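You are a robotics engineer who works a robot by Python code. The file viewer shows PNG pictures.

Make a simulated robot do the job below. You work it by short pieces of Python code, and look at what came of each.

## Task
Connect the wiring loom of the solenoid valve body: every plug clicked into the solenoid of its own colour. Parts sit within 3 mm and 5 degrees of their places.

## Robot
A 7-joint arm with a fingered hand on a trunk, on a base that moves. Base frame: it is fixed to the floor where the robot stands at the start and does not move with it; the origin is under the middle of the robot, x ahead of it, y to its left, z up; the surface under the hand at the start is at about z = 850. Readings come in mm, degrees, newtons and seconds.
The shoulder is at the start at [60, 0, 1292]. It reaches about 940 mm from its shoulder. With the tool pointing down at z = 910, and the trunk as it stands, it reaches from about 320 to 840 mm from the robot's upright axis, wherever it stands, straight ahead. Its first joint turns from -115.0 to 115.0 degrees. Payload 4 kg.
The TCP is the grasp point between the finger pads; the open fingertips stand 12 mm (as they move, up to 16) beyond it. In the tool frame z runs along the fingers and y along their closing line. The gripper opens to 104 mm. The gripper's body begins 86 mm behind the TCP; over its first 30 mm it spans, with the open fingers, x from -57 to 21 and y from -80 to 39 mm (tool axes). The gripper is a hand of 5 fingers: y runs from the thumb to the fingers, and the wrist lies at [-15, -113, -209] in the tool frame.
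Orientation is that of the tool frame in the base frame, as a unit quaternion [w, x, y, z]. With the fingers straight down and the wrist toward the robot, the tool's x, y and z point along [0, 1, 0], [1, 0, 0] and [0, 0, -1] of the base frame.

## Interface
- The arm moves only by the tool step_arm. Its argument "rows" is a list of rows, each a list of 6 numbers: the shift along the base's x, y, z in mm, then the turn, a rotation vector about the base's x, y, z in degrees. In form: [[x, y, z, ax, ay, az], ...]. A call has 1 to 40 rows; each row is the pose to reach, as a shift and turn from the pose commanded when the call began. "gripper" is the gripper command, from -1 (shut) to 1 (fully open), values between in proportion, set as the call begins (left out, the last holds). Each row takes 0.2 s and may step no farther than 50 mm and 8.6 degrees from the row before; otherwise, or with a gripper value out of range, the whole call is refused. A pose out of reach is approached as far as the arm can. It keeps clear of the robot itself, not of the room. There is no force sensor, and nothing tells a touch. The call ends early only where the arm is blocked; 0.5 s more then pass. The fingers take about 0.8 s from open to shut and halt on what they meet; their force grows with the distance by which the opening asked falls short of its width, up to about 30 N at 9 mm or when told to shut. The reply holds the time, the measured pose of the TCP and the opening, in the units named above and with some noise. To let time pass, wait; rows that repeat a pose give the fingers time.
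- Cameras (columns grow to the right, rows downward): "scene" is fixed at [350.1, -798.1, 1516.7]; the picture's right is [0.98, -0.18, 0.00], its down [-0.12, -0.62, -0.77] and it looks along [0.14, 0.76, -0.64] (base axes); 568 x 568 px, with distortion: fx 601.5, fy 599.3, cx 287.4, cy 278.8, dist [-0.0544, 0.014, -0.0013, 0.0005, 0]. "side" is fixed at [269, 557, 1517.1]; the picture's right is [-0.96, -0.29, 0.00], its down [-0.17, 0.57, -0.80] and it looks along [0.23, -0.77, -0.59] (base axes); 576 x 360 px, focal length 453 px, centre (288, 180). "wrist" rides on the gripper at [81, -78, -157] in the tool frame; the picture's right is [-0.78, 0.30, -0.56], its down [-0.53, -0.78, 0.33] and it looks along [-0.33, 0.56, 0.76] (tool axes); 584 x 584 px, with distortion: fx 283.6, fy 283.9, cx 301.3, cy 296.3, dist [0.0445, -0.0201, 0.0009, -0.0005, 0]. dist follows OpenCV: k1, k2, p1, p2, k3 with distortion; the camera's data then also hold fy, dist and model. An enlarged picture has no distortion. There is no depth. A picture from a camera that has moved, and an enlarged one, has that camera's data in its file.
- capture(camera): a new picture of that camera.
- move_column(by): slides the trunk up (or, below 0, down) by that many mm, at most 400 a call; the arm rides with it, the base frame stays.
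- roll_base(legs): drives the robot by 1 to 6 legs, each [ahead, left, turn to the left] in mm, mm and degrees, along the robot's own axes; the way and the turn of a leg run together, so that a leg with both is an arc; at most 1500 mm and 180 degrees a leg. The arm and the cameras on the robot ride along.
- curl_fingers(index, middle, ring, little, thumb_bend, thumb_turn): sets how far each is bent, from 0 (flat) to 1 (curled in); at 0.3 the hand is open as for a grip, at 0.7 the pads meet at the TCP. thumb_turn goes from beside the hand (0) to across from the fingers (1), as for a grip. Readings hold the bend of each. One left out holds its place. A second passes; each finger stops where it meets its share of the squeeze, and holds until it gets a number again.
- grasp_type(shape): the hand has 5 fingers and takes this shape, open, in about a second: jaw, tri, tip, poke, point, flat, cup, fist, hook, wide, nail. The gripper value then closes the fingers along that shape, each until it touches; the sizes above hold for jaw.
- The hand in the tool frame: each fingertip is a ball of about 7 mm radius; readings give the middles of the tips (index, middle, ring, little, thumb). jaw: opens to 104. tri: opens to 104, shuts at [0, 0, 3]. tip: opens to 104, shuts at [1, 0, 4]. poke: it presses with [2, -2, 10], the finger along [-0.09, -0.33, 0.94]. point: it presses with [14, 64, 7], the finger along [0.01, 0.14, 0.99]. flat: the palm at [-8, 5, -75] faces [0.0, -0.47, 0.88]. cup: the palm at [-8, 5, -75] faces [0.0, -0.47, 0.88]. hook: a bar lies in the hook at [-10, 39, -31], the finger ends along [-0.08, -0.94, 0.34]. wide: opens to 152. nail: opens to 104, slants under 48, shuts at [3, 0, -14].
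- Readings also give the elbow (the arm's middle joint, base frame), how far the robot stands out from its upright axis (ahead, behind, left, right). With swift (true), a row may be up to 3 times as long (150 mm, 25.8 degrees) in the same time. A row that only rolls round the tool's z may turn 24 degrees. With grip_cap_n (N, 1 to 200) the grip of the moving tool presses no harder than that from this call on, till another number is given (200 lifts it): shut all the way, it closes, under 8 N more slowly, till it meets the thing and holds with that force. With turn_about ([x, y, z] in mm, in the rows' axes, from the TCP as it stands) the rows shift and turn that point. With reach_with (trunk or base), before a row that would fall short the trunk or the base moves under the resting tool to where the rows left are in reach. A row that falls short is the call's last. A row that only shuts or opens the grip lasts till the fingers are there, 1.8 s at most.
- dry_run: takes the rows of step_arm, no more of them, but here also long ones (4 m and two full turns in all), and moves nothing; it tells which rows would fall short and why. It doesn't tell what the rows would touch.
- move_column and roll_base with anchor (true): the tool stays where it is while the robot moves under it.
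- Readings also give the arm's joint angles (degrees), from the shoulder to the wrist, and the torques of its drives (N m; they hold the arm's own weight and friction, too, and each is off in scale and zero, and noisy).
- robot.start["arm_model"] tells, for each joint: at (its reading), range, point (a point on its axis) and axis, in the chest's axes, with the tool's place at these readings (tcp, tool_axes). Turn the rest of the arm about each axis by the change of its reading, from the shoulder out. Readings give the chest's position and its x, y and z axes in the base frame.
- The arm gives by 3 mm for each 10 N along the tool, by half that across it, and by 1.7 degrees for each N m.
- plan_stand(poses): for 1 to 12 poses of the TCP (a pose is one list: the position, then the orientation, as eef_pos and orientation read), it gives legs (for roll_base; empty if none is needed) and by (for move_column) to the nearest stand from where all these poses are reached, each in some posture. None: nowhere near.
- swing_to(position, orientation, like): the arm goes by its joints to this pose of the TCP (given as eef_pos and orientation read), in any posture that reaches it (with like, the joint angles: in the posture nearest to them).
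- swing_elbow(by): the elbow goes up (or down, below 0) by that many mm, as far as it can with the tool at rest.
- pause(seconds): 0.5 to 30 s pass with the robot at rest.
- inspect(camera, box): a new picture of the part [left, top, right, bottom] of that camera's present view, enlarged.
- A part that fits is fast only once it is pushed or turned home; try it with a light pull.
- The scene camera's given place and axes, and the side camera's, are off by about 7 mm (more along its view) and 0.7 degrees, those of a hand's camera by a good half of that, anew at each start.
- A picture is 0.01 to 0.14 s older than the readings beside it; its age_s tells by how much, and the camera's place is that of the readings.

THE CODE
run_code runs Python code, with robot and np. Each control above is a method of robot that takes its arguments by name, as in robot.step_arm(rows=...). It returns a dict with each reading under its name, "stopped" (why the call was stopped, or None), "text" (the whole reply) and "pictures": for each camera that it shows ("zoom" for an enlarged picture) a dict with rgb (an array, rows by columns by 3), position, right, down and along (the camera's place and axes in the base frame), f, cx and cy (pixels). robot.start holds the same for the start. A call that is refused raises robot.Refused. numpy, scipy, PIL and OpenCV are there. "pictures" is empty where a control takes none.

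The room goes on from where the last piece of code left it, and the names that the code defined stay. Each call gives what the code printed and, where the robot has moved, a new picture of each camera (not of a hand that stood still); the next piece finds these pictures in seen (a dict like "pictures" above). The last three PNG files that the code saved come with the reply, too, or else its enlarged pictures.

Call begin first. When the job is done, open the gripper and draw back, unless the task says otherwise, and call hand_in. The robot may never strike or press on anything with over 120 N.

Request:
begin()

```text
The code runs in /workdir/runs/start0.
t: 0.0
eef_pos: [297.8, -341.0, 1182.5]
orientation: [0.0, 0.707, 0.707, 0.0]
grip_width: 103.6
shape: jaw
bend: [0.3, 0.3, 0.3, 0.3, 0.3, 0.97]
fingertips: [[6.2, 58.1, 3.5], [-10.8, 59.7, 3.9], [-28.2, 58.6, -0.7], [-43.7, 56.5, -19.9], [1.0, -58.8, 2.4]]
joint angles: [92.8, 20.7, 25.8, 112.4, 40.0, 42.1, -98.2]
joint torques: [-0.09, -11.68, 0.49, -5.44, 0.44, 0.07, 0.02]
elbow: [58.0, -123.9, 1621.6]
trunk travel left (down, up): [-872.0, 118.0]
robot x, y, heading: [-0.1, 2.5, -0.1]
stands out: [374.0, 276.0, 276.0, 407.0]
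chest position: [0.7, -0.0, 1292.5]
chest axes: [[1.0, 0.0, -0.0003], [0.0, 1.0, 0.0005], [0.0003, -0.0005, 1.0]]
at 0 s; pictures: scene, wrist, side
```

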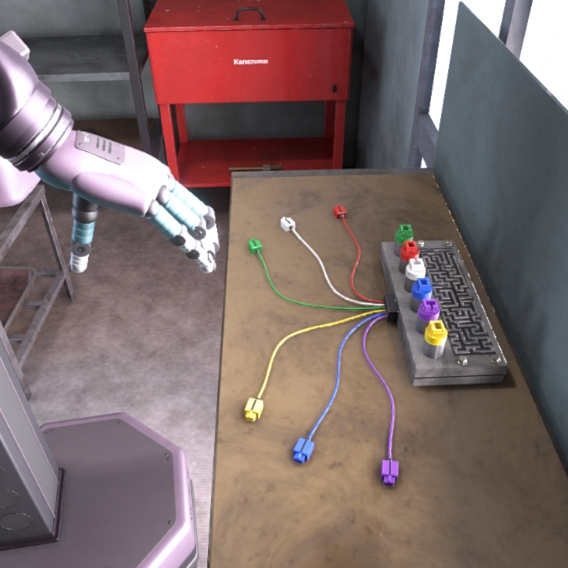

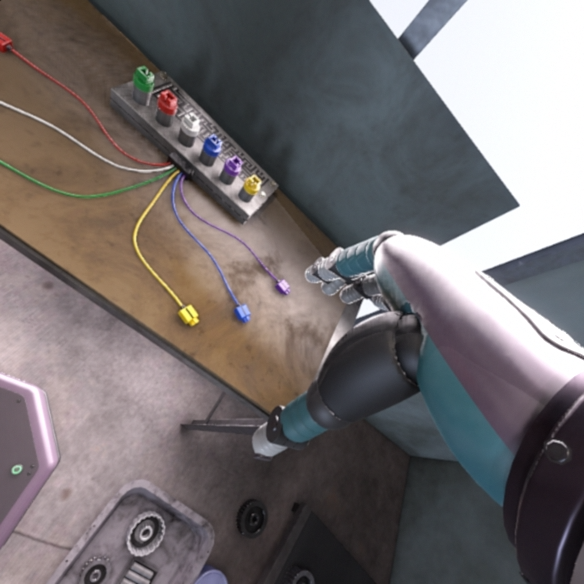

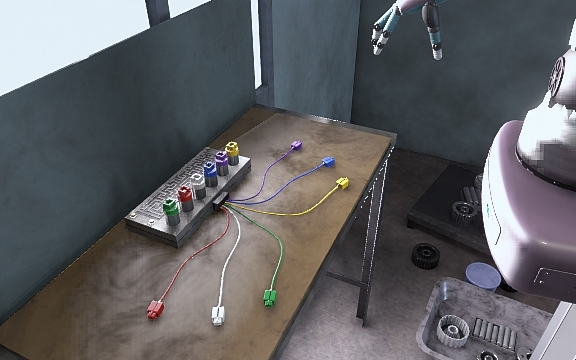

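```python
print(robot.start.keys())
print(robot.start['arm_model'])
for k,v in robot.start['pictures'].items():
    print(k,{a:b for a,b in v.items() if a!='rgb'})
from PIL import Image
import cv2
def save(p,name): Image.fromarray(p['rgb']).save(name)
r=robot.inspect(camera='scene',box=[370,215,510,375]); save(r['pictures']['zoom'],'a.png'); print({a:b for a,b in r['pictures']['zoom'].items() if a!='rgb'}, r['pictures']['zoom']['rgb'].shape)
r=robot.inspect(camera='scene',box=[230,385,330,485]); save(r['pictures']['zoom'],'b.png')
r=robot.inspect(camera='side',box=[140,130,260,250]); save(r['pictures']['zoom'],'c.png')
```

```text
dict_keys(['stopped', 'text', 't', 'eef_pos', 'orientation', 'grip_width', 'shape', 'bend', 'fingertips', 'joint angles', 'joint torques', 'elbow', 'trunk travel left (down, up)', 'robot x, y, heading', 'stands out', 'chest position', 'chest axes', 'pictures', 'arm_model'])
{'at': [92.81, 20.67, 25.81, 112.41, 39.97, 42.07, -98.2], 'range': [[-112.0, 112.0], [-18.0, 155.0], [-147.0, 147.0], [2.0, 152.0], [-164.0, 164.0], [-115.0, 115.0], [-172.0, 172.0]], 'point': [[59.6, 0.6, -99.9], [59.6, 0.7, 0.1], [57.7, -36.3, 98.4], [53.4, -122.6, 327.7], [94.9, -196.9, 254.9], [183.2, -354.8, 100.1], [225.3, -354.8, 44.3]], 'axis': [[0.0003, -0.0005, -1.0], [0.9988, -0.049, 0.0004], [-0.0176, -0.3522, 0.9358], [0.9191, 0.3628, 0.1538], [0.3707, -0.6634, -0.65], [0.7903, -0.1423, 0.596], [0.6021, -0.0003, -0.7985]], 'slides': [False, False, False, False, False, False, False], 'tcp': [296.7, -339.9, -109.0], 'tool_axes': [[-0.0001, 1.0, -0.0004], [1.0, 0.0001, 0.0003], [0.0003, -0.0004, -1.0]]}
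scene {'position': array([ 350.1, -798.1, 1516.7]), 'right': array([ 0.9833, -0.1822,  0.    ]), 'down': array([-0.1158, -0.6249, -0.772 ]), 'along': array([ 0.1407,  0.7591, -0.6356]), 'f': 601.5, 'cx': 287.4, 'cy': 278.8, 'fy': 599.3, 'dist': array([-0.0544,  0.014 , -0.0013,  0.0005,  0.    ]), 'model': 'radial', 'age_s': 0.12}
wrist {'position': array([ 220.3, -258.7, 1339.5]), 'right': array([ 0.297 , -0.7751,  0.5577]), 'down': array([-0.7764, -0.536 , -0.3316]), 'along': array([ 0.5559, -0.3345, -0.7609]), 'f': 283.6, 'cx': 301.3, 'cy': 296.3, 'fy': 283.9, 'dist': array([ 0.0445, -0.0201,  0.0009, -0.0005,  0.    ]), 'model': 'radial', 'age_s': 0.107}
side {'position': array([ 269. ,  557. , 1517.1]), 'right': array([-0.9569, -0.2903,  0.    ]), 'down': array([-0.1723,  0.568 , -0.8048]), 'along': array([ 0.2336, -0.7701, -0.5936]), 'f': 453.1, 'cx': 288.0, 'cy': 180.0, 'age_s': 0.116}
{'position': array([ 350.1, -798.1, 1516.7]), 'right': array([ 0.9833, -0.1822,  0.    ]), 'down': array([-0.1158, -0.6249, -0.772 ]), 'along': array([ 0.1407,  0.7591, -0.6356]), 'f': 2110.1, 'cx': -254.9, 'cy': 225.8, 'age_s': 0.12} (568, 568, 3)
at 0 s; pictures: a.png, b.png, c.png
```

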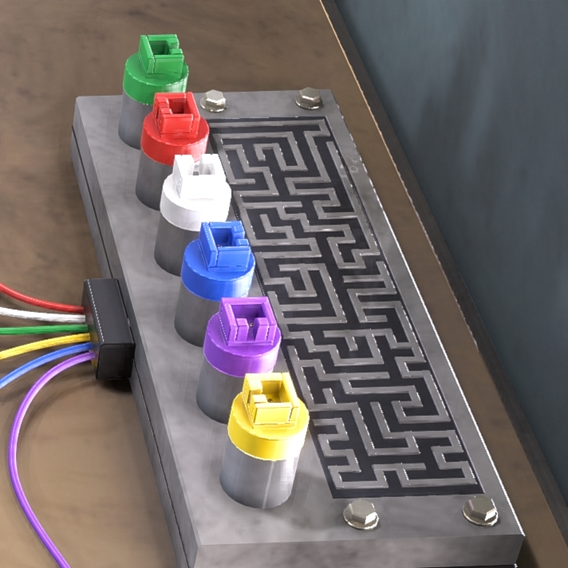

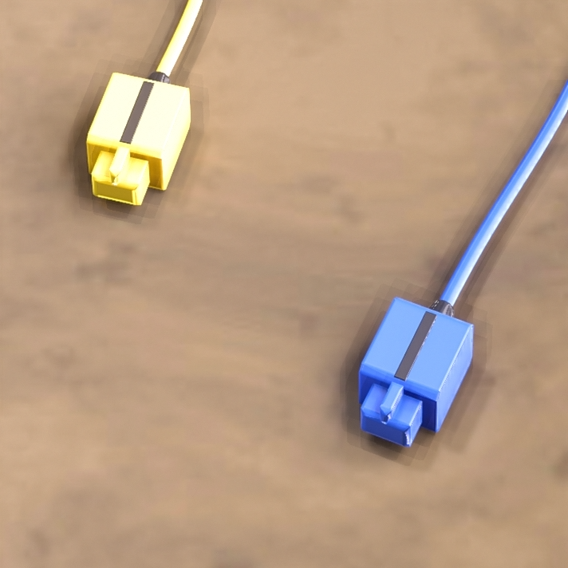

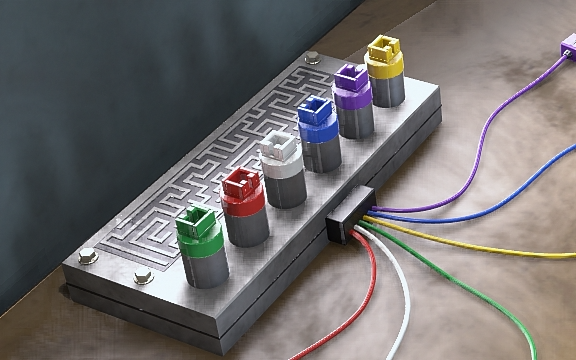

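```python
Z={}
def insp(cam,box,name,up=1):
    r=robot.inspect(camera=cam,box=[int(round(b)) for b in box]); p=r['pictures']['zoom']; Z[name]=p
    im=Image.fromarray(p['rgb'])
    if up!=1: im=im.resize((int(im.width*up),int(im.height*up)),Image.LANCZOS)
    im.save(name+'.png'); return p
insp('scene',[380,218,450,288],'s1',1.6)
insp('scene',[392,272,467,347],'s2',1.6)
insp('side',[155,135,251,231],'s3',1.8)
```

```text
at 0 s; pictures: s1.png, s2.png, s3.png
```

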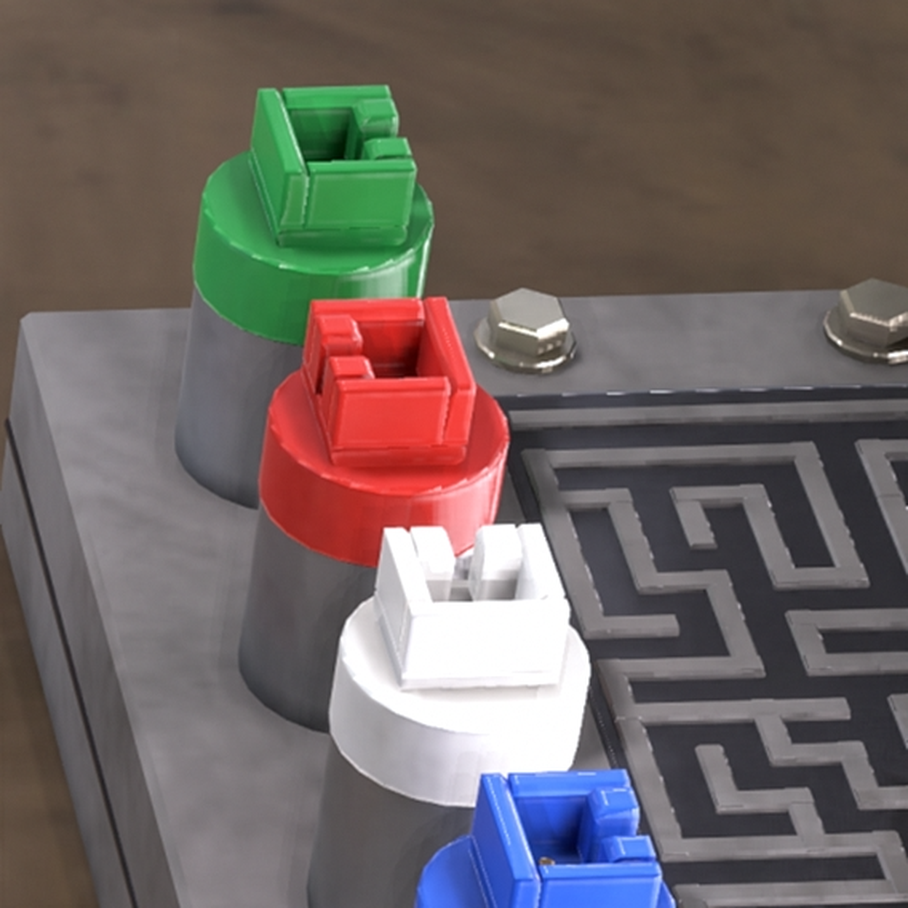

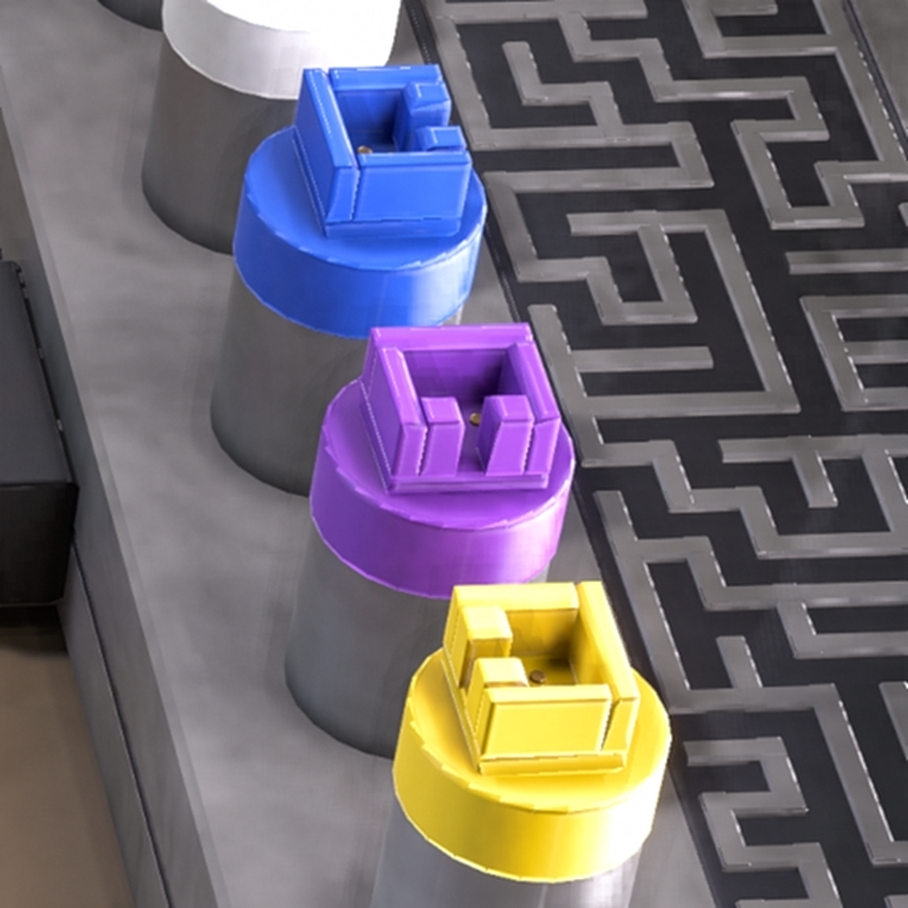

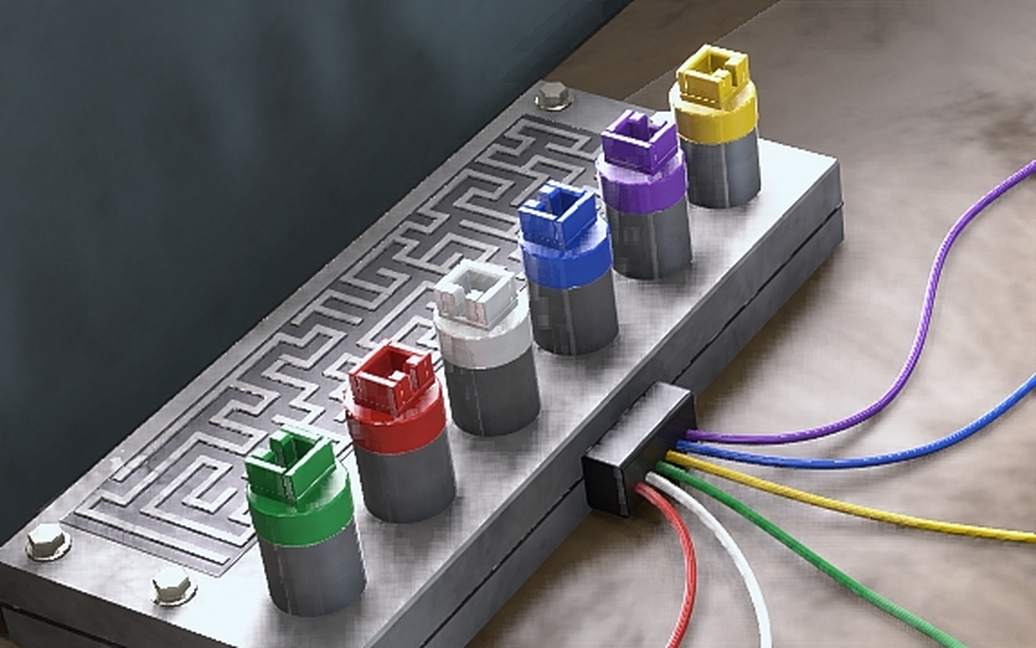

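```python
pl={'green':(255,246),'white':(288,224),'red':(340,212),'yellow':(254,409),'blue':(303,450),'purple':(390,472)}
ps={'green':(270,297),'white':(218,315),'red':(155,309),'yellow':(342,183),'blue':(328,162),'purple':(296,146)}
ims=[];ims2=[]
for c in pl:
    u,v=pl[c]; ims.append(insp('scene',[u-24,v-24,u+24,v+24],'sc_'+c)['rgb'])
    u,v=ps[c]; ims2.append(insp('side',[u-24,v-15,u+24,v+15],'sd_'+c)['rgb'])
import os
for c in pl: os.remove('sc_'+c+'.png'); os.remove('sd_'+c+'.png')
Image.fromarray(np.vstack([np.hstack(ims[:3]),np.hstack(ims[3:])])).save('p1.png')
Image.fromarray(np.vstack([np.hstack(ims2[:3]),np.hstack(ims2[3:])])).save('p2.png')
for k in Z: print(k,Z[k]['f'],Z[k]['cx'],Z[k]['cy'],Z[k]['rgb'].shape)
```

```text
s1 4843.3 -746.6 492.8 (568, 568, 3)
s2 4505.4 -784.5 51.2 (568, 568, 3)
s3 1699.1 606.8 168.8 (360, 576, 3)
sc_green 7087.7 665.9 671.8 (568, 568, 3)
sd_green 5437.0 504.0 -1224.0 (360, 576, 3)
sc_white 7087.7 277.0 932.1 (568, 568, 3)
sd_white 5437.0 1128.0 -1440.0 (360, 576, 3)
sc_red 7075.4 -336.0 1073.7 (568, 568, 3)
sd_red 5437.0 1884.0 -1368.0 (360, 576, 3)
sc_yellow 7002.4 674.5 -1243.6 (568, 568, 3)
sd_yellow 5437.0 -360.0 144.0 (360, 576, 3)
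sc_blue 6978.3 102.2 -1721.7 (568, 568, 3)
sd_blue 5437.0 -192.0 396.0 (360, 576, 3)
sc_purple 6907.3 -903.7 -1962.6 (568, 568, 3)
sd_purple 5437.0 192.0 588.0 (360, 576, 3)
at 0 s; pictures: p1.png, p2.png
```

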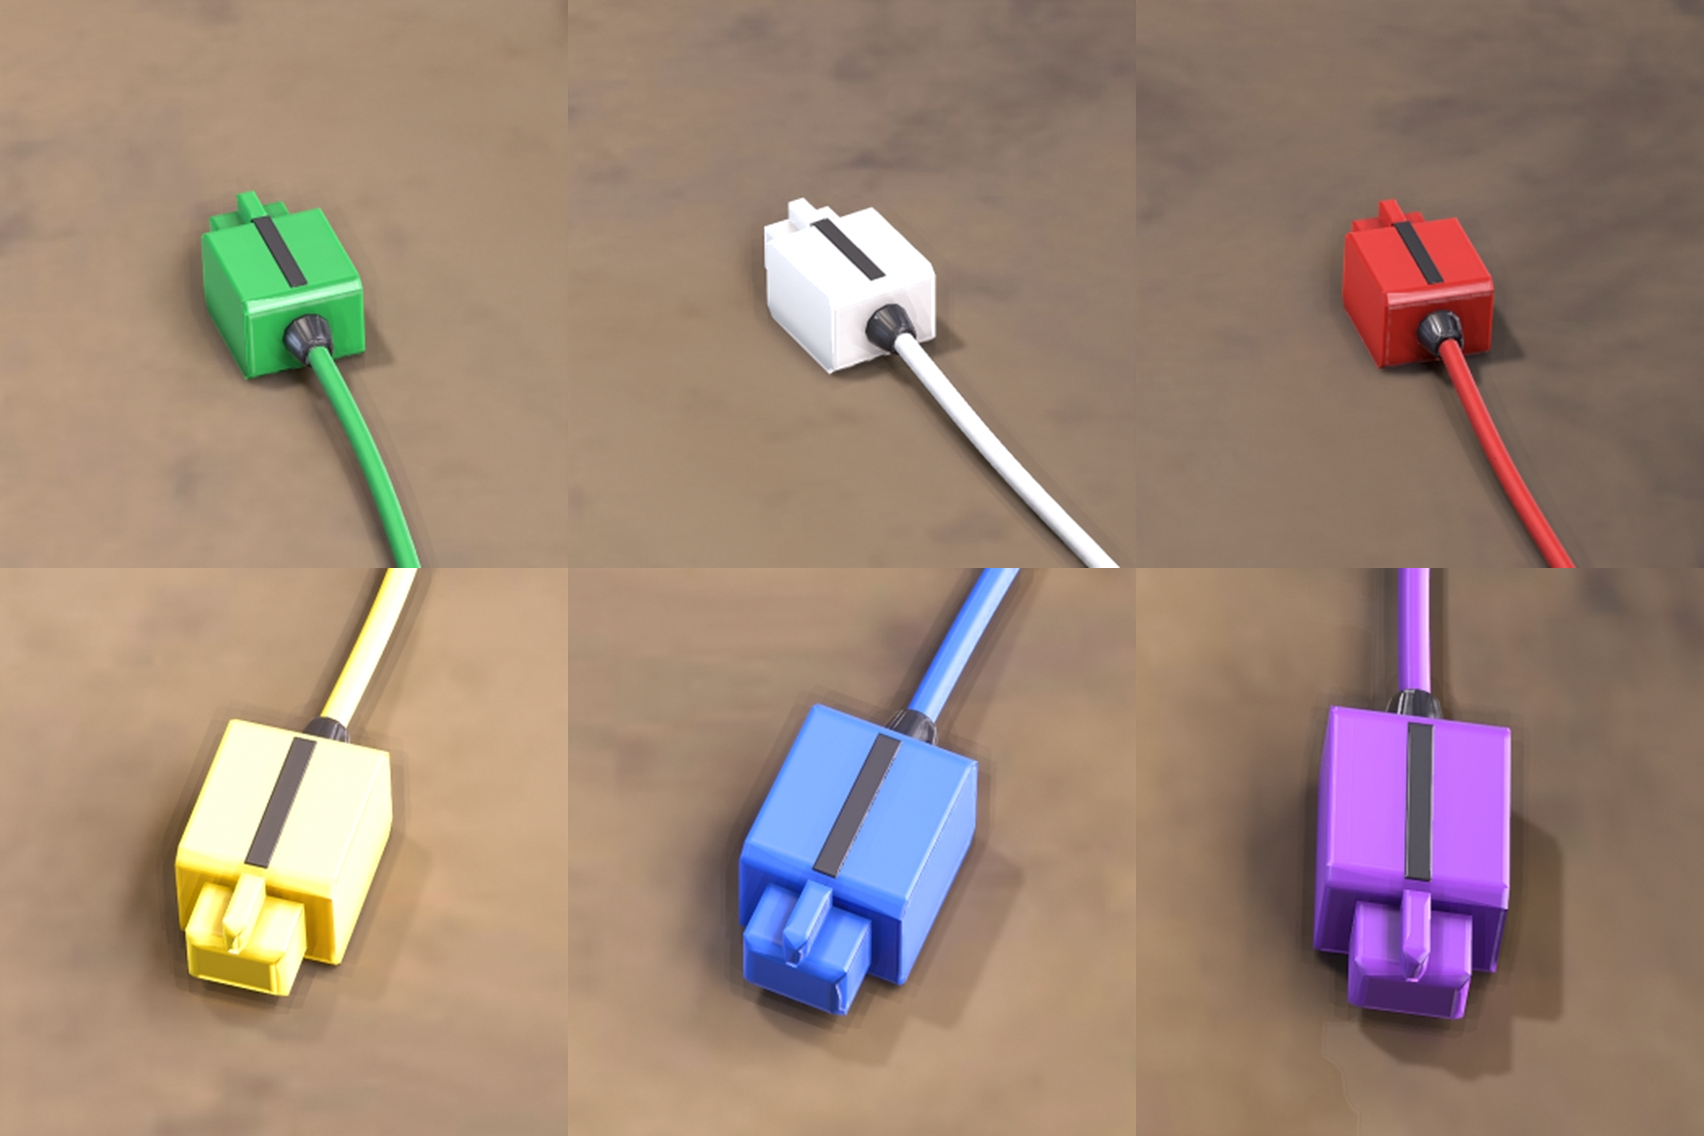

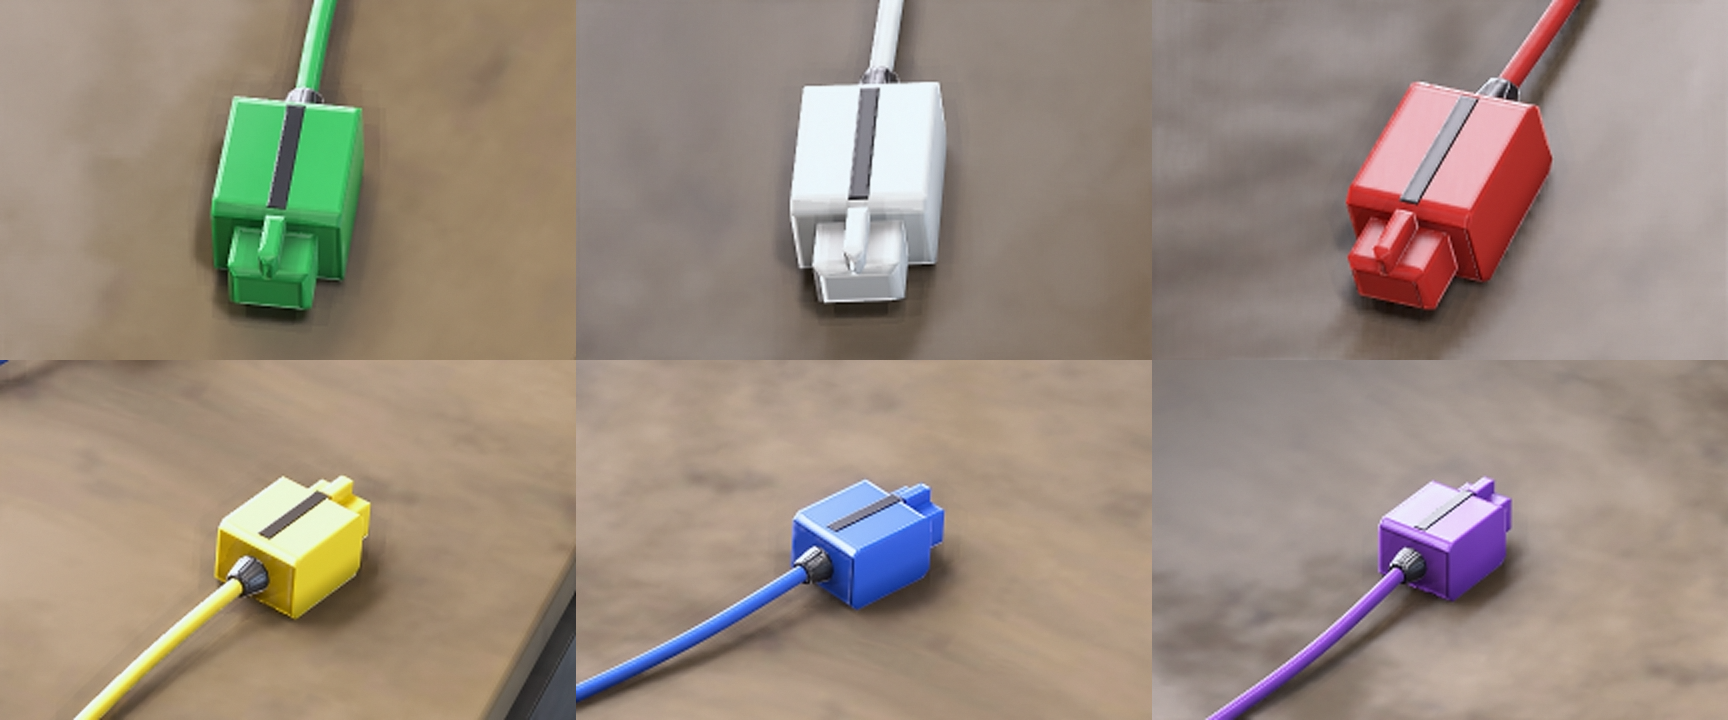

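```python
from scipy.spatial.transform import Rotation as Rot
from scipy.optimize import least_squares
np.set_printoptions(precision=2,suppress=True,linewidth=160)
def ray(p,uv):
    u,v=uv
    if 'dist' in p:
        K=np.array([[p['f'],0,p['cx']],[0,p['fy'],p['cy']],[0,0,1.]])
        x,y=cv2.undistortPoints(np.array([[[u,v]]],float),K,np.array(p['dist'],float))[0,0]
    else: x,y=(u-p['cx'])/p['f'],(v-p['cy'])/p['f']
    d=p['along']+x*p['right']+y*p['down']
    return np.array(p['position'],float),d/np.linalg.norm(d)
def proj(p,X):
    X=np.atleast_2d(X)-p['position']
    x=X@p['right']/(X@p['along']); y=X@p['down']/(X@p['along'])
    if 'dist' in p:
        k1,k2,p1,p2,k3=p['dist']; r2=x*x+y*y; s=1+k1*r2+k2*r2**2+k3*r2**3
        x,y=x*s+2*p1*x*y+p2*(r2+2*x*x), y*s+p1*(r2+2*y*y)+2*p2*x*y
        return np.c_[p['cx']+p['f']*x,p['cy']+p['fy']*y]
    return np.c_[p['cx']+p['f']*x,p['cy']+p['f']*y]
def tri(rays):
    A=np.zeros((3,3));b=np.zeros(3)
    for o,d in rays:
        M=np.eye(3)-np.outer(d,d);A+=M;b+=M@o
    X=np.linalg.solve(A,b)
    return X,[float(np.linalg.norm(np.cross(X-o,d))) for o,d in rays]
def onz(p,uv,z):
    o,d=ray(p,uv); return o+d*(z-o[2])/d[2]
# stripe ends (nose end, tail end)
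A={'green':((261,217),(298,285),(279,208),(294,106)),
'white':((821-568,221),(877-568,279),(858-576,198),(870-576,88)),
'red':((1399-1136,223),(1435-1136,283),(1411-1152,202),(1468-1152,97)),
'yellow':((256,865-568),(305,739-568),(325,494-360),(266,536-360)),
'blue':((826-568,874-568),(889-568,736-568),(898-576,496-360),(835-576,529-360)),
'purple':((1418-1136,879-568),(1421-1136,724-568),(1473-1152,492-360),(1420-1152,529-360))}
for c,a in A.items():
    n,e=tri([ray(Z['sc_'+c],a[0]),ray(Z['sd_'+c],a[2])]); t,e2=tri([ray(Z['sc_'+c],a[1]),ray(Z['sd_'+c],a[3])])
    d=n-t
    print(c,n,t,np.round(e+e2,1),np.linalg.norm(d),np.degrees(np.arctan2(d[1],d[0])))
S={'green':('s1',(335,128),(291,455)),'red':('s1',(390,343),(391,367)),'white':('s1',(473,568),(476,285)),'blue':('s2',(385,113),(558,205)),'purple':('s2',(463,375),(640,131)),'yellow':('s2',(545,642),(712,64))}
for c,(k,a,b) in S.items():
    print(c,tri([ray(Z[k],np.array(a)/1.6),ray(Z['s3'],np.array(b)/1.8)]))
# plug size
P=[onz(Z['sc_purple'],(u-1136,v-568),868) for u,v in [(1331,705),(1511,729),(1508,885),(1322,865)]]
print(np.array(P))
```

```text
green [449.03  77.66 882.6 ] [452.49  59.4  882.64] [0.6 0.6 0.2 0.2] 18.590585336404715 100.73384758803923
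white [519.68 136.63 882.42] [525.59 118.9  882.41] [0.3 0.3 0.4 0.4] 18.687098741579796 108.44275623049974
red [628.73 158.52 882.99] [630.21 139.99 883.03] [0.8 0.8 1.  1. ] 18.592147512952288 94.55162958883854
yellow [ 392.02 -303.5   886.45] [ 400.14 -286.79  886.33] [2.3 2.3 2.1 2.1] 18.58317203297933 -115.90071189735468
blue [ 442.62 -378.82  887.47] [ 452.56 -363.23  887.36] [1.9 1.9 2.  2. ] 18.49169910860582 -122.50818054256357
purple [ 540.15 -429.6   888.12] [ 546.72 -411.91  887.74] [1.6 1.6 1.2 1.2] 18.875139483028086 -110.35665613746774
green (array([690.12, -33.11, 955.59]), [0.5354434439284776, 0.5354434439285077])
red (array([681.42, -78.79, 955.92]), [0.7276153314070959, 0.7276153314070478])
white (array([ 675.55, -123.96,  956.26]), [0.5929429005920314, 0.5929429005921858])
blue (array([ 669.62, -171.14,  956.67]), [0.46370971195645466, 0.4637097119566322])
purple (array([ 661.56, -218.51,  956.98]), [0.5757765826039916, 0.5757765826039244])
yellow (array([ 654.07, -263.33,  957.79]), [0.7398735805352294, 0.7398735805351484])
[[ 545.33 -395.45  868.  ]
 [ 563.47 -401.83  868.  ]
 [ 557.08 -419.82  868.  ]
 [ 538.5  -413.96  868.  ]]
at 0 s; pictures: none, as the robot has not moved
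```

```python
sc=robot.capture(camera='scene'); print(sc['text']); sc=sc['pictures']['scene']; sd=robot.capture(camera='side')['pictures']['side']; wr=robot.capture(camera='wrist')['pictures']['wrist']
for uv in [(231,172),(433,170),(209,567),(567,450)]: print('sc',uv,onz(sc,uv,868))
for uv in [(0,322),(255,104),(397,134),(283,359)]: print('sd',uv,onz(sd,uv,868))
Image.fromarray(sc['rgb']).resize((1136,1136),Image.LANCZOS).save('a.png')
Image.fromarray(sd['rgb']).resize((1152,720),Image.LANCZOS).save('b.png')
```

```text
taken
sc (231, 172) [439.99 358.73 868.  ]
sc (433, 170) [875.36 287.98 868.  ]
sc (209, 567) [ 320.63 -491.79  868.  ]
sc (567, 450) [ 781.01 -427.36  868.  ]
sd (0, 322) [873.59 244.22 868.  ]
sd (255, 104) [ 739.18 -637.9   868.  ]
sd (397, 134) [ 295.5  -581.19  868.  ]
sd (283, 359) [394.39 170.69 868.  ]
at 0 s; pictures: a.png, b.png
```

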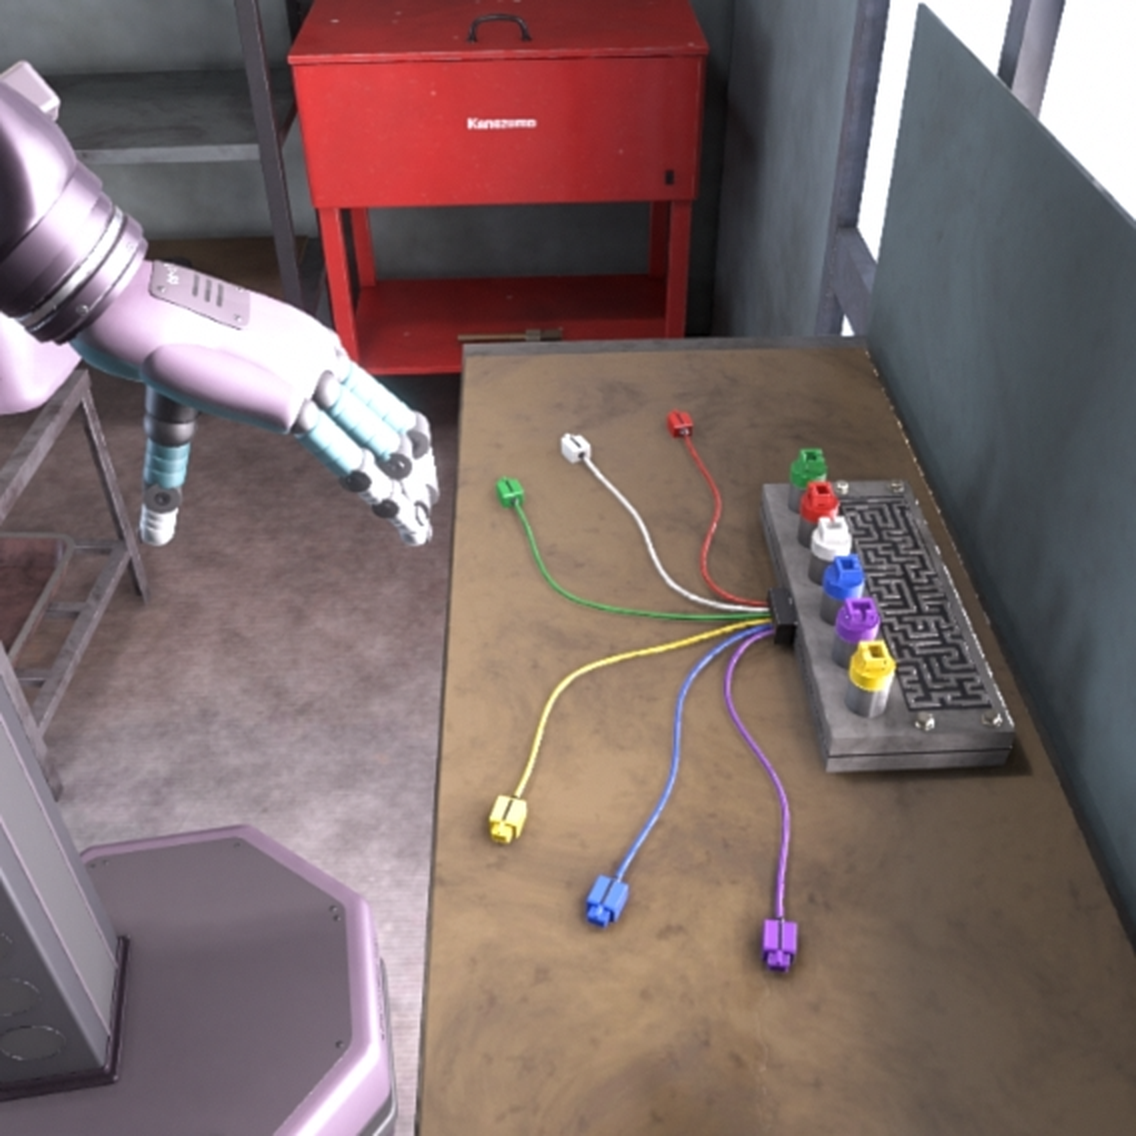

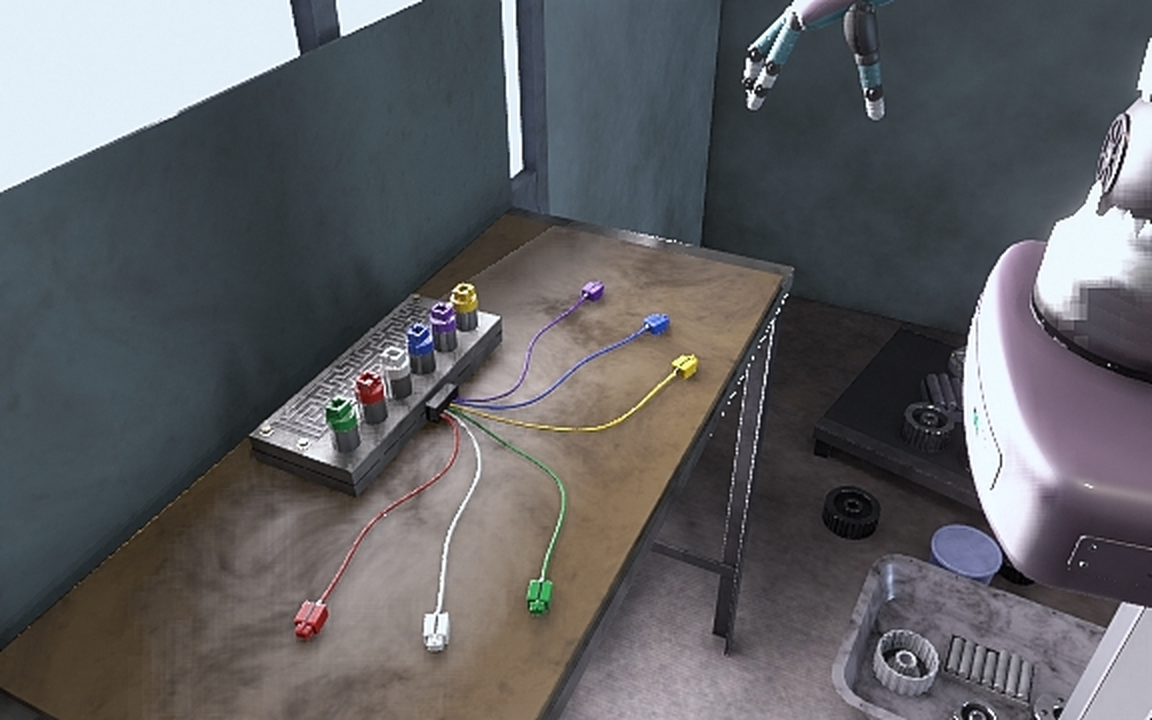

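```python
o,d=ray(sc,(460,2)); print(o+d*(875-o[0])/d[0])
AM=robot.start['arm_model']
q0=np.array(AM['at']); QR=np.array(AM['range']); JP=np.array(AM['point']); JA=np.array(AM['axis']); JA/=np.linalg.norm(JA,axis=1)[:,None]
T0=np.array(AM['tcp']); R0=np.array(AM['tool_axes']).T
def rod(a,t):
    K=np.array([[0,-a[2],a[1]],[a[2],0,-a[0]],[-a[1],a[0],0]]); return np.eye(3)+np.sin(t)*K+(1-np.cos(t))*K@K
def fk(q):
    R=np.eye(3);t=np.zeros(3);pts=[];ax=[]
    for i in range(7):
        pts.append(R@JP[i]+t); ax.append(R@JA[i])
        Ri=rod(JA[i],np.radians(q[i]-q0[i])); t=R@(JP[i]-Ri@JP[i])+t; R=R@Ri
    return R@T0+t,R@R0,np.array(pts),np.array(ax)
def qR(q): return Rot.from_quat([q[1],q[2],q[3],q[0]]).as_matrix()
def Rq(R):
    x,y,z,w=Rot.from_matrix(R).as_quat(); return [float(w),float(x),float(y),float(z)]
for s in ['tip','tri']:
    r=robot.grasp_type(shape=s); print(s,r['bend'],r['fingertips'],r['grip_width'])
    for g in [-0.3,-0.6,-0.8]:
        r=robot.step_arm(rows=[[0]*6]*3,gripper=g); print(g,r['bend'],r['fingertips'],r['grip_width'],r['eef_pos'],r['orientation'])
    a=insp('scene',[0,60,260,320],'h_'+s)
print(r['text'])
```

```text
[ 875.    291.97 1217.15]
tip [0.31, 0.9, 0.92, 0.92, 0.3, 0.97] [[1.5, 57.6, 3.4], [-8.8, -2.8, -43.0], [-25.1, -8.2, -49.1], [-37.7, -8.0, -56.2], [1.0, -58.8, 2.4]] 102.8
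-0.3 [0.56, 0.93, 0.95, 0.96, 0.56, 1.0] [[0.5, 24.1, 4.4], [-8.6, -3.5, -46.4], [-25.0, -6.5, -55.2], [-36.4, -7.9, -62.7], [0.1, -25.4, 3.0]] 36.0 [297.7, -341.0, 1182.5] [0.0, 0.707, 0.707, 0.0]
-0.6 [0.62, 0.93, 0.95, 0.96, 0.62, 1.0] [[-0.4, 17.3, 4.0], [-8.6, -3.5, -46.4], [-25.4, -7.2, -55.4], [-36.5, -8.4, -62.6], [0.0, -18.2, 2.6]] 21.6 [297.7, -341.0, 1182.5] [0.0, 0.707, 0.707, 0.0]
-0.8 [0.65, 0.93, 0.95, 0.96, 0.68, 1.0] [[1.1, 11.6, 4.2], [-9.2, -3.8, -48.4], [-25.4, -7.2, -55.4], [-36.5, -8.4, -62.6], [0.1, -12.3, 3.1]] 7.6 [297.7, -341.0, 1182.5] [0.0, 0.707, 0.707, 0.0]
tri [0.31, 0.33, 0.95, 0.96, 0.32, 0.97] [[8.3, 56.5, 3.0], [-7.5, 54.7, 5.3], [-24.9, -6.4, -54.6], [-36.5, -8.4, -62.6], [-0.4, -58.0, 2.0]] 99.4
-0.3 [0.56, 0.56, 0.95, 0.96, 0.56, 1.0] [[8.5, 25.4, 3.5], [-9.3, 24.7, 3.2], [-24.9, -6.4, -54.6], [-36.1, -8.1, -61.9], [0.0, -26.0, 2.4]] 36.2 [297.7, -341.0, 1182.5] [0.0, 0.707, 0.707, 0.0]
-0.6 [0.62, 0.62, 0.95, 0.96, 0.63, 1.0] [[8.1, 17.0, 3.9], [-8.3, 16.6, 3.3], [-24.9, -6.4, -54.6], [-36.1, -8.1, -61.9], [0.1, -17.5, 3.2]] 18.2 [297.8, -341.0, 1182.5] [0.0, 0.707, 0.707, 0.0]
-0.8 [0.67, 0.67, 0.95, 0.96, 0.67, 1.0] [[8.9, 11.9, 4.1], [-8.9, 12.0, 4.2], [-24.7, -6.5, -56.0], [-37.9, -7.7, -62.3], [0.0, -12.0, 3.1]] 9.8 [297.8, -341.0, 1182.5] [0.0, 0.707, 0.707, 0.0]
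t: 11.6
eef_pos: [297.8, -341.0, 1182.5]
orientation: [0.0, 0.707, 0.707, 0.0]
grip_width: 9.8
shape: tri
bend: [0.67, 0.67, 0.95, 0.96, 0.67, 1.0]
fingertips: [[8.9, 11.9, 4.1], [-8.9, 12.0, 4.2], [-24.7, -6.5, -56.0], [-37.9, -7.7, -62.3], [0.0, -12.0, 3.1]]
joint angles: [92.8, 20.7, 25.8, 112.4, 40.0, 42.1, -98.2]
joint torques: [-0.08, -11.4, 0.73, -5.19, 0.43, 0.08, 0.0]
elbow: [58.0, -123.9, 1621.6]
joints allow a turn about the tool's z of: [40.0, -160.0]
trunk travel left (down, up): [-872.0, 118.0]
robot x, y, heading: [-0.1, 2.5, -0.1]
stands out: [350.0, 276.0, 276.0, 407.0]
chest position: [0.7, -0.0, 1292.5]
chest axes: [[1.0, 0.0, -0.0003], [0.0, 1.0, 0.0005], [0.0003, -0.0005, 1.0]]
at 12 s; pictures: scene, wrist, side, h_tip.png, h_tri.png
```

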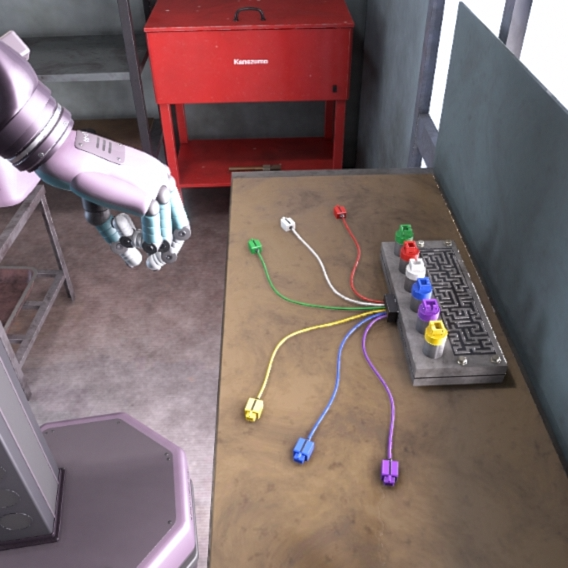

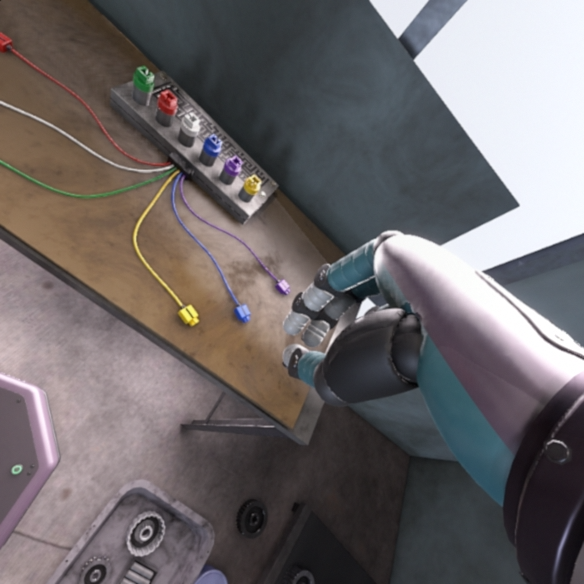

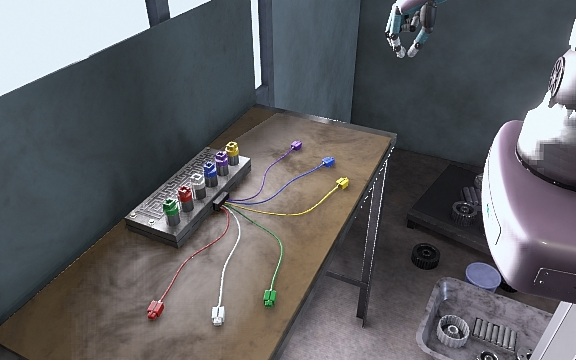

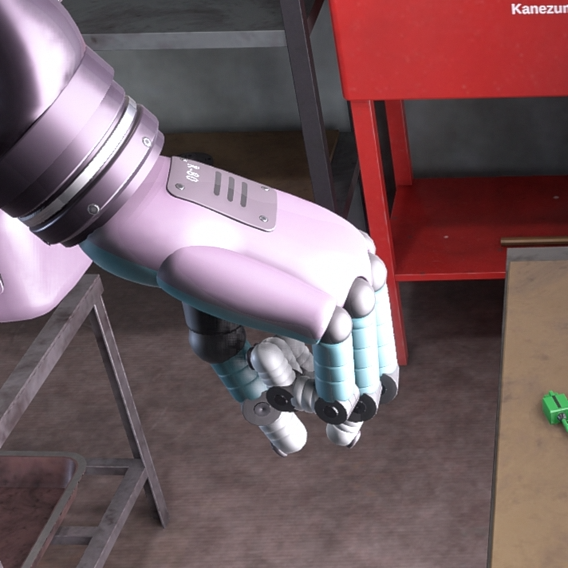

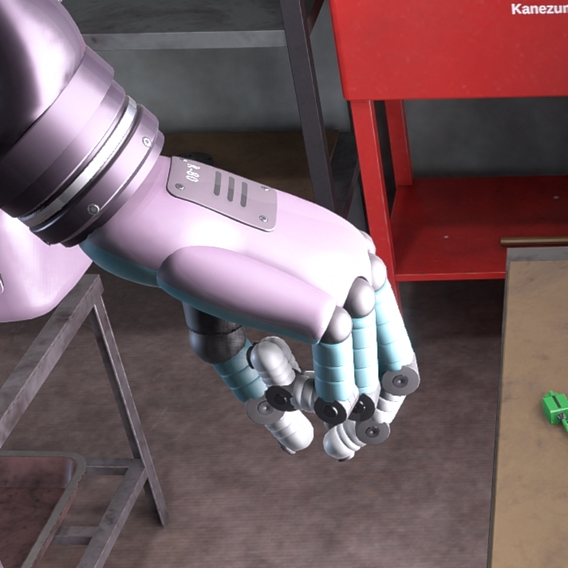

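```python
import pickle,time
class St: pass
st=St(); st.r=r; st.p=np.array(r['eef_pos'],float); st.R=qR(r['orientation'])
def upd(r,reset=False):
    st.r=r
    if reset or r.get('stopped'):
        st.p=np.array(r['eef_pos'],float); st.R=qR(r['orientation'])
def meas(): return np.array(st.r['eef_pos'],float),qR(st.r['orientation'])
def rv(R): return np.degrees(Rot.from_matrix(R).as_rotvec())
def RV(v): return Rot.from_rotvec(np.radians(np.array(v,float))).as_matrix()
def interp(p0,Ra,p1,Rb,v,w):
    d=rv(Rb@Ra.T); n=max(1,int(np.ceil(max(np.linalg.norm(p1-p0)/v,np.linalg.norm(d)/w)-1e-9)))
    return [(p0+(p1-p0)*i/n,RV(d*i/n)@Ra) for i in range(1,n+1)]
def torows(poses): return [[float(x) for x in np.r_[p-st.p,rv(R@st.R.T)]] for p,R in poses]
def follow(poses,quiet=False,**kw):
    while poses:
        k=1
        while k<min(40,len(poses)) and np.linalg.norm(rv(poses[k][1]@st.R.T))<150: k+=1
        part,poses=poses[:k],poses[k:]
        r=robot.step_arm(rows=torows(part),**kw); st.p,st.R=part[-1][0].copy(),part[-1][1].copy()
        ep=np.array(r['eef_pos'])-st.p; er=rv(qR(r['orientation'])@st.R.T); upd(r)
        if r['stopped'] or np.linalg.norm(ep)>6 or np.linalg.norm(er)>4:
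            print('!!',r['stopped'],ep,er); print(r['text']); raise RuntimeError('move fell short')
    if not quiet: print('at',r['eef_pos'],'err',ep,er,'q',r['joint angles'],'w',r['grip_width'])
    return r
def goto(p=None,R=None,v=30,w=6,hold=0,**kw):
    p=st.p if p is None else np.array(p,float); R=st.R if R is None else R
    P=interp(st.p,st.R,p,R,v,w); return follow(P+[P[-1]]*hold,**kw)
def dry(poses): return robot.dry_run(rows=torows(poses))['text']
Rd=np.array([[0,1,0],[1,0,0],[0,0,-1.]])
r=robot.grasp_type(shape='tip'); upd(r); goto(gripper=-0.5,hold=2)
CP=[([420,-330,1080],RV([0,0,0])@Rd),([450,-150,1100],RV([0,0,0])@Rd),([470,0,1080],RV([0,0,30])@Rd),([520,60,1080],RV([0,0,60])@RV([0,15,0])@Rd),([560,-100,1120],RV([0,0,20])@RV([0,25,0])@Rd),([540,-300,1100],RV([0,0,-35])@RV([0,20,0])@Rd),([450,-330,1060],RV([0,0,-10])@RV([25,0,0])@Rd),([480,-150,1080],RV([0,0,10])@RV([-25,0,0])@Rd)]
print(dry(CP))
```

```text
at [297.7, -341.0, 1182.5] err [-0.1  0.   0. ] [0. 0. 0.] q [92.8, 20.7, 25.8, 112.4, 40.0, 42.1, -98.2] w 21.1
every row is in reach
fingertips at the last pose, as now bent (base frame): [[497.0, -148.0, 1077.0], [473.0, -139.0, 1127.0], [472.0, -150.0, 1142.0], [473.0, -157.0, 1152.0], [460.0, -154.0, 1078.0]]
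at 14 s; pictures: scene, wrist, side
```

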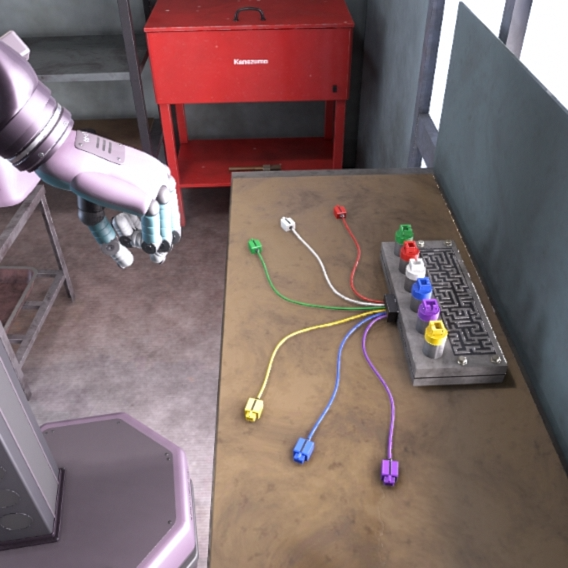

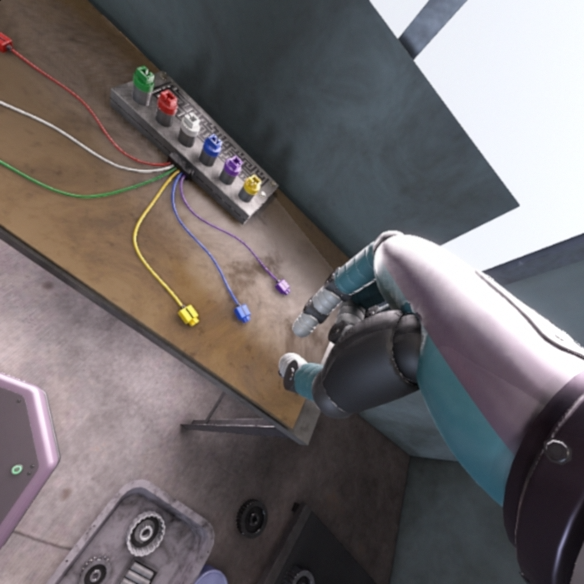

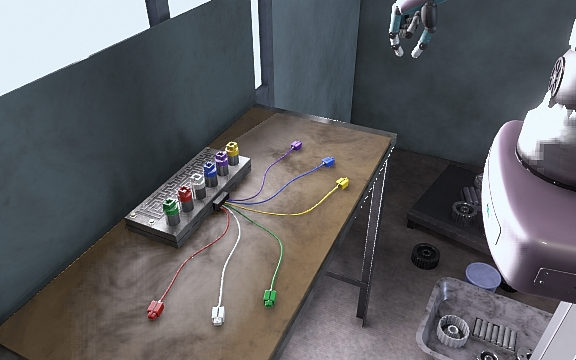

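```python
COL=['green','white','red','yellow','blue','purple']
PS0={'green':[450.8,68.5,882.6],'white':[522.6,127.8,882.4],'red':[629.5,149.3,883],'yellow':[396.1,-295.1,886.4],'blue':[447.6,-371,887.4],'purple':[543.4,-420.7,887.9]}
SK0={'green':[690.1,-33.1,955.6],'red':[681.4,-78.8,955.9],'white':[675.5,-124,956.3],'blue':[669.6,-171.1,956.7],'purple':[661.6,-218.5,957],'yellow':[654.1,-263.3,957.8]}
SZ={'scene':(568,568),'side':(576,360),'wrist':(584,584)}
def zoomat(cam,full,X,half_mm,minhalf=20,margin=15):
    X=np.array(X,float); dd=(X-full['position'])@full['along']
    if dd<30: return None
    x=X-full['position']
    if np.hypot(x@full['right'],x@full['down'])/dd>1.4: return None
    u,v=proj(full,X)[0]; W,H=SZ[cam]
    if not(margin<u<W-margin and margin<v<H-margin): return None
    h=max(minhalf,half_mm*full['f']/dd); hw=h*W/H
    h=min(h,H/2-1); hw=min(hw,W/2-1)
    u=np.clip(u,hw,W-hw); v=np.clip(v,h,H-h)
    p=robot.inspect(camera=cam,box=[int(round(t)) for t in (u-hw,v-h,u+hw,v+h)])['pictures']['zoom']; p=dict(p); p['cam']=cam
    return p
VIEWS=[]
def survey(cam):
    full=dict(robot.capture(camera=cam)['pictures'][cam]); full['cam']=cam
    V={'cam':cam,'full':full,'pose':meas(),'z':{}}
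    for c in COL:
        p=zoomat(cam,full,PS0[c],32)
        if p is not None: V['z']['p'+c]=p
        p=zoomat(cam,full,SK0[c],32)
        if p is not None: V['z']['s'+c]=p
    VIEWS.append(V); return V
survey('scene');survey('side');survey('wrist')
for p,R in CP:
    goto(p,R); upd(robot.pause(seconds=0.6)); V=survey('wrist'); print(list(V['z']))
    q=st.r['joint angles']; t,Rf,_,_=fk(q); print('fk err',np.array(st.r['chest axes']).T@t+st.r['chest position']-st.r['eef_pos'], st.r['chest position'])
ims=[cv2.resize(V['full']['rgb'],(480,480),interpolation=cv2.INTER_AREA) for V in VIEWS[3:]]
Image.fromarray(np.vstack([np.hstack(ims[:4]),np.hstack(ims[4:])])).save('a.png')
pickle.dump(VIEWS,open('views.pkl','wb'))
```

```text
at [418.0, -328.7, 1079.6] err [-2.   1.3 -0.4] [0.08 0.08 0.  ] q [76.1, 41.0, 27.4, 105.7, 40.5, 20.4, -94.2] w 23.3
['sgreen', 'swhite', 'sred', 'pyellow', 'syellow', 'pblue', 'sblue', 'ppurple', 'spurple']
fk err [ 0.42 -0.38  0.55] [0.2, -1.1, 1293.0]
at [450.5, -148.5, 1100.5] err [0.5 1.5 0.5] [-0.08  0.08  0.  ] q [69.1, 31.7, 44.3, 125.4, 50.0, -1.4, -85.8] w 23.3
['sgreen', 'swhite', 'pred', 'sred', 'pyellow', 'syellow', 'pblue', 'sblue', 'ppurple', 'spurple']
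fk err [-0.33 -0.14 -0.99] [0.5, -0.2, 1291.8]
at [469.8, 1.6, 1080.7] err [-0.2  1.6  0.7] [-0.06 -0.1  -0.  ] q [52.1, 37.6, 46.5, 124.8, 40.6, 0.9, -89.2] w 23.3
['pgreen', 'sgreen', 'pwhite', 'swhite', 'pred', 'sred', 'syellow', 'sblue', 'spurple']
fk err [-1.34  0.73  0.2 ] [0.9, 0.1, 1291.8]
at [520.0, 62.0, 1080.4] err [0.  2.  0.4] [0.06 0.15 0.17] q [8.4, 37.2, 11.6, 101.4, 22.6, 32.6, -78.0] w 23.3
['pgreen', 'sgreen', 'pwhite', 'swhite', 'pred', 'sred', 'sblue']
fk err [-1.47 -0.12  0.37] [1.5, 1.4, 1292.9]
at [560.3, -100.1, 1119.7] err [ 0.3 -0.1 -0.3] [ 0.03  0.2  -0.17] q [6.4, 39.5, -10.5, 86.9, 18.8, 45.6, -46.1] w 23.3
['pgreen', 'sgreen', 'pwhite', 'swhite', 'pred', 'sred', 'pyellow', 'syellow', 'pblue', 'sblue', 'ppurple', 'spurple']
fk err [-2.27  1.38  1.07] [1.0, 0.5, 1292.6]
at [538.6, -300.4, 1101.0] err [-1.4 -0.4  1. ] [0.18 0.17 0.15] q [16.8, 47.2, -26.2, 81.6, 28.8, 40.3, -17.4] w 23.3
['swhite', 'pyellow', 'syellow', 'pblue', 'sblue', 'ppurple', 'spurple']
fk err [-1.75  0.62  1.08] [1.0, -0.2, 1292.7]
at [449.0, -329.7, 1060.4] err [-1.   0.3  0.4] [ 0.07 -0.12  0.01] q [66.1, 50.3, 11.5, 92.1, 54.9, 42.9, -84.0] w 23.3
['sgreen', 'swhite', 'sred', 'pyellow', 'syellow', 'pblue', 'sblue', 'ppurple', 'spurple']
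fk err [-0.03  0.2  -0.44] [1.7, -2.3, 1292.0]
at [480.2, -147.6, 1078.7] err [ 0.2  2.4 -1.3] [ 0.06  0.04 -0.11] q [71.4, 53.2, 63.6, 127.7, 48.2, -42.6, -113.4] w 23.3
['sgreen', 'swhite', 'sred', 'pyellow', 'syellow', 'pblue', 'sblue', 'ppurple', 'spurple']
fk err [-0.84  0.18  1.26] [1.0, -0.0, 1292.8]
at 38 s; pictures: scene, wrist, side, a.png
```

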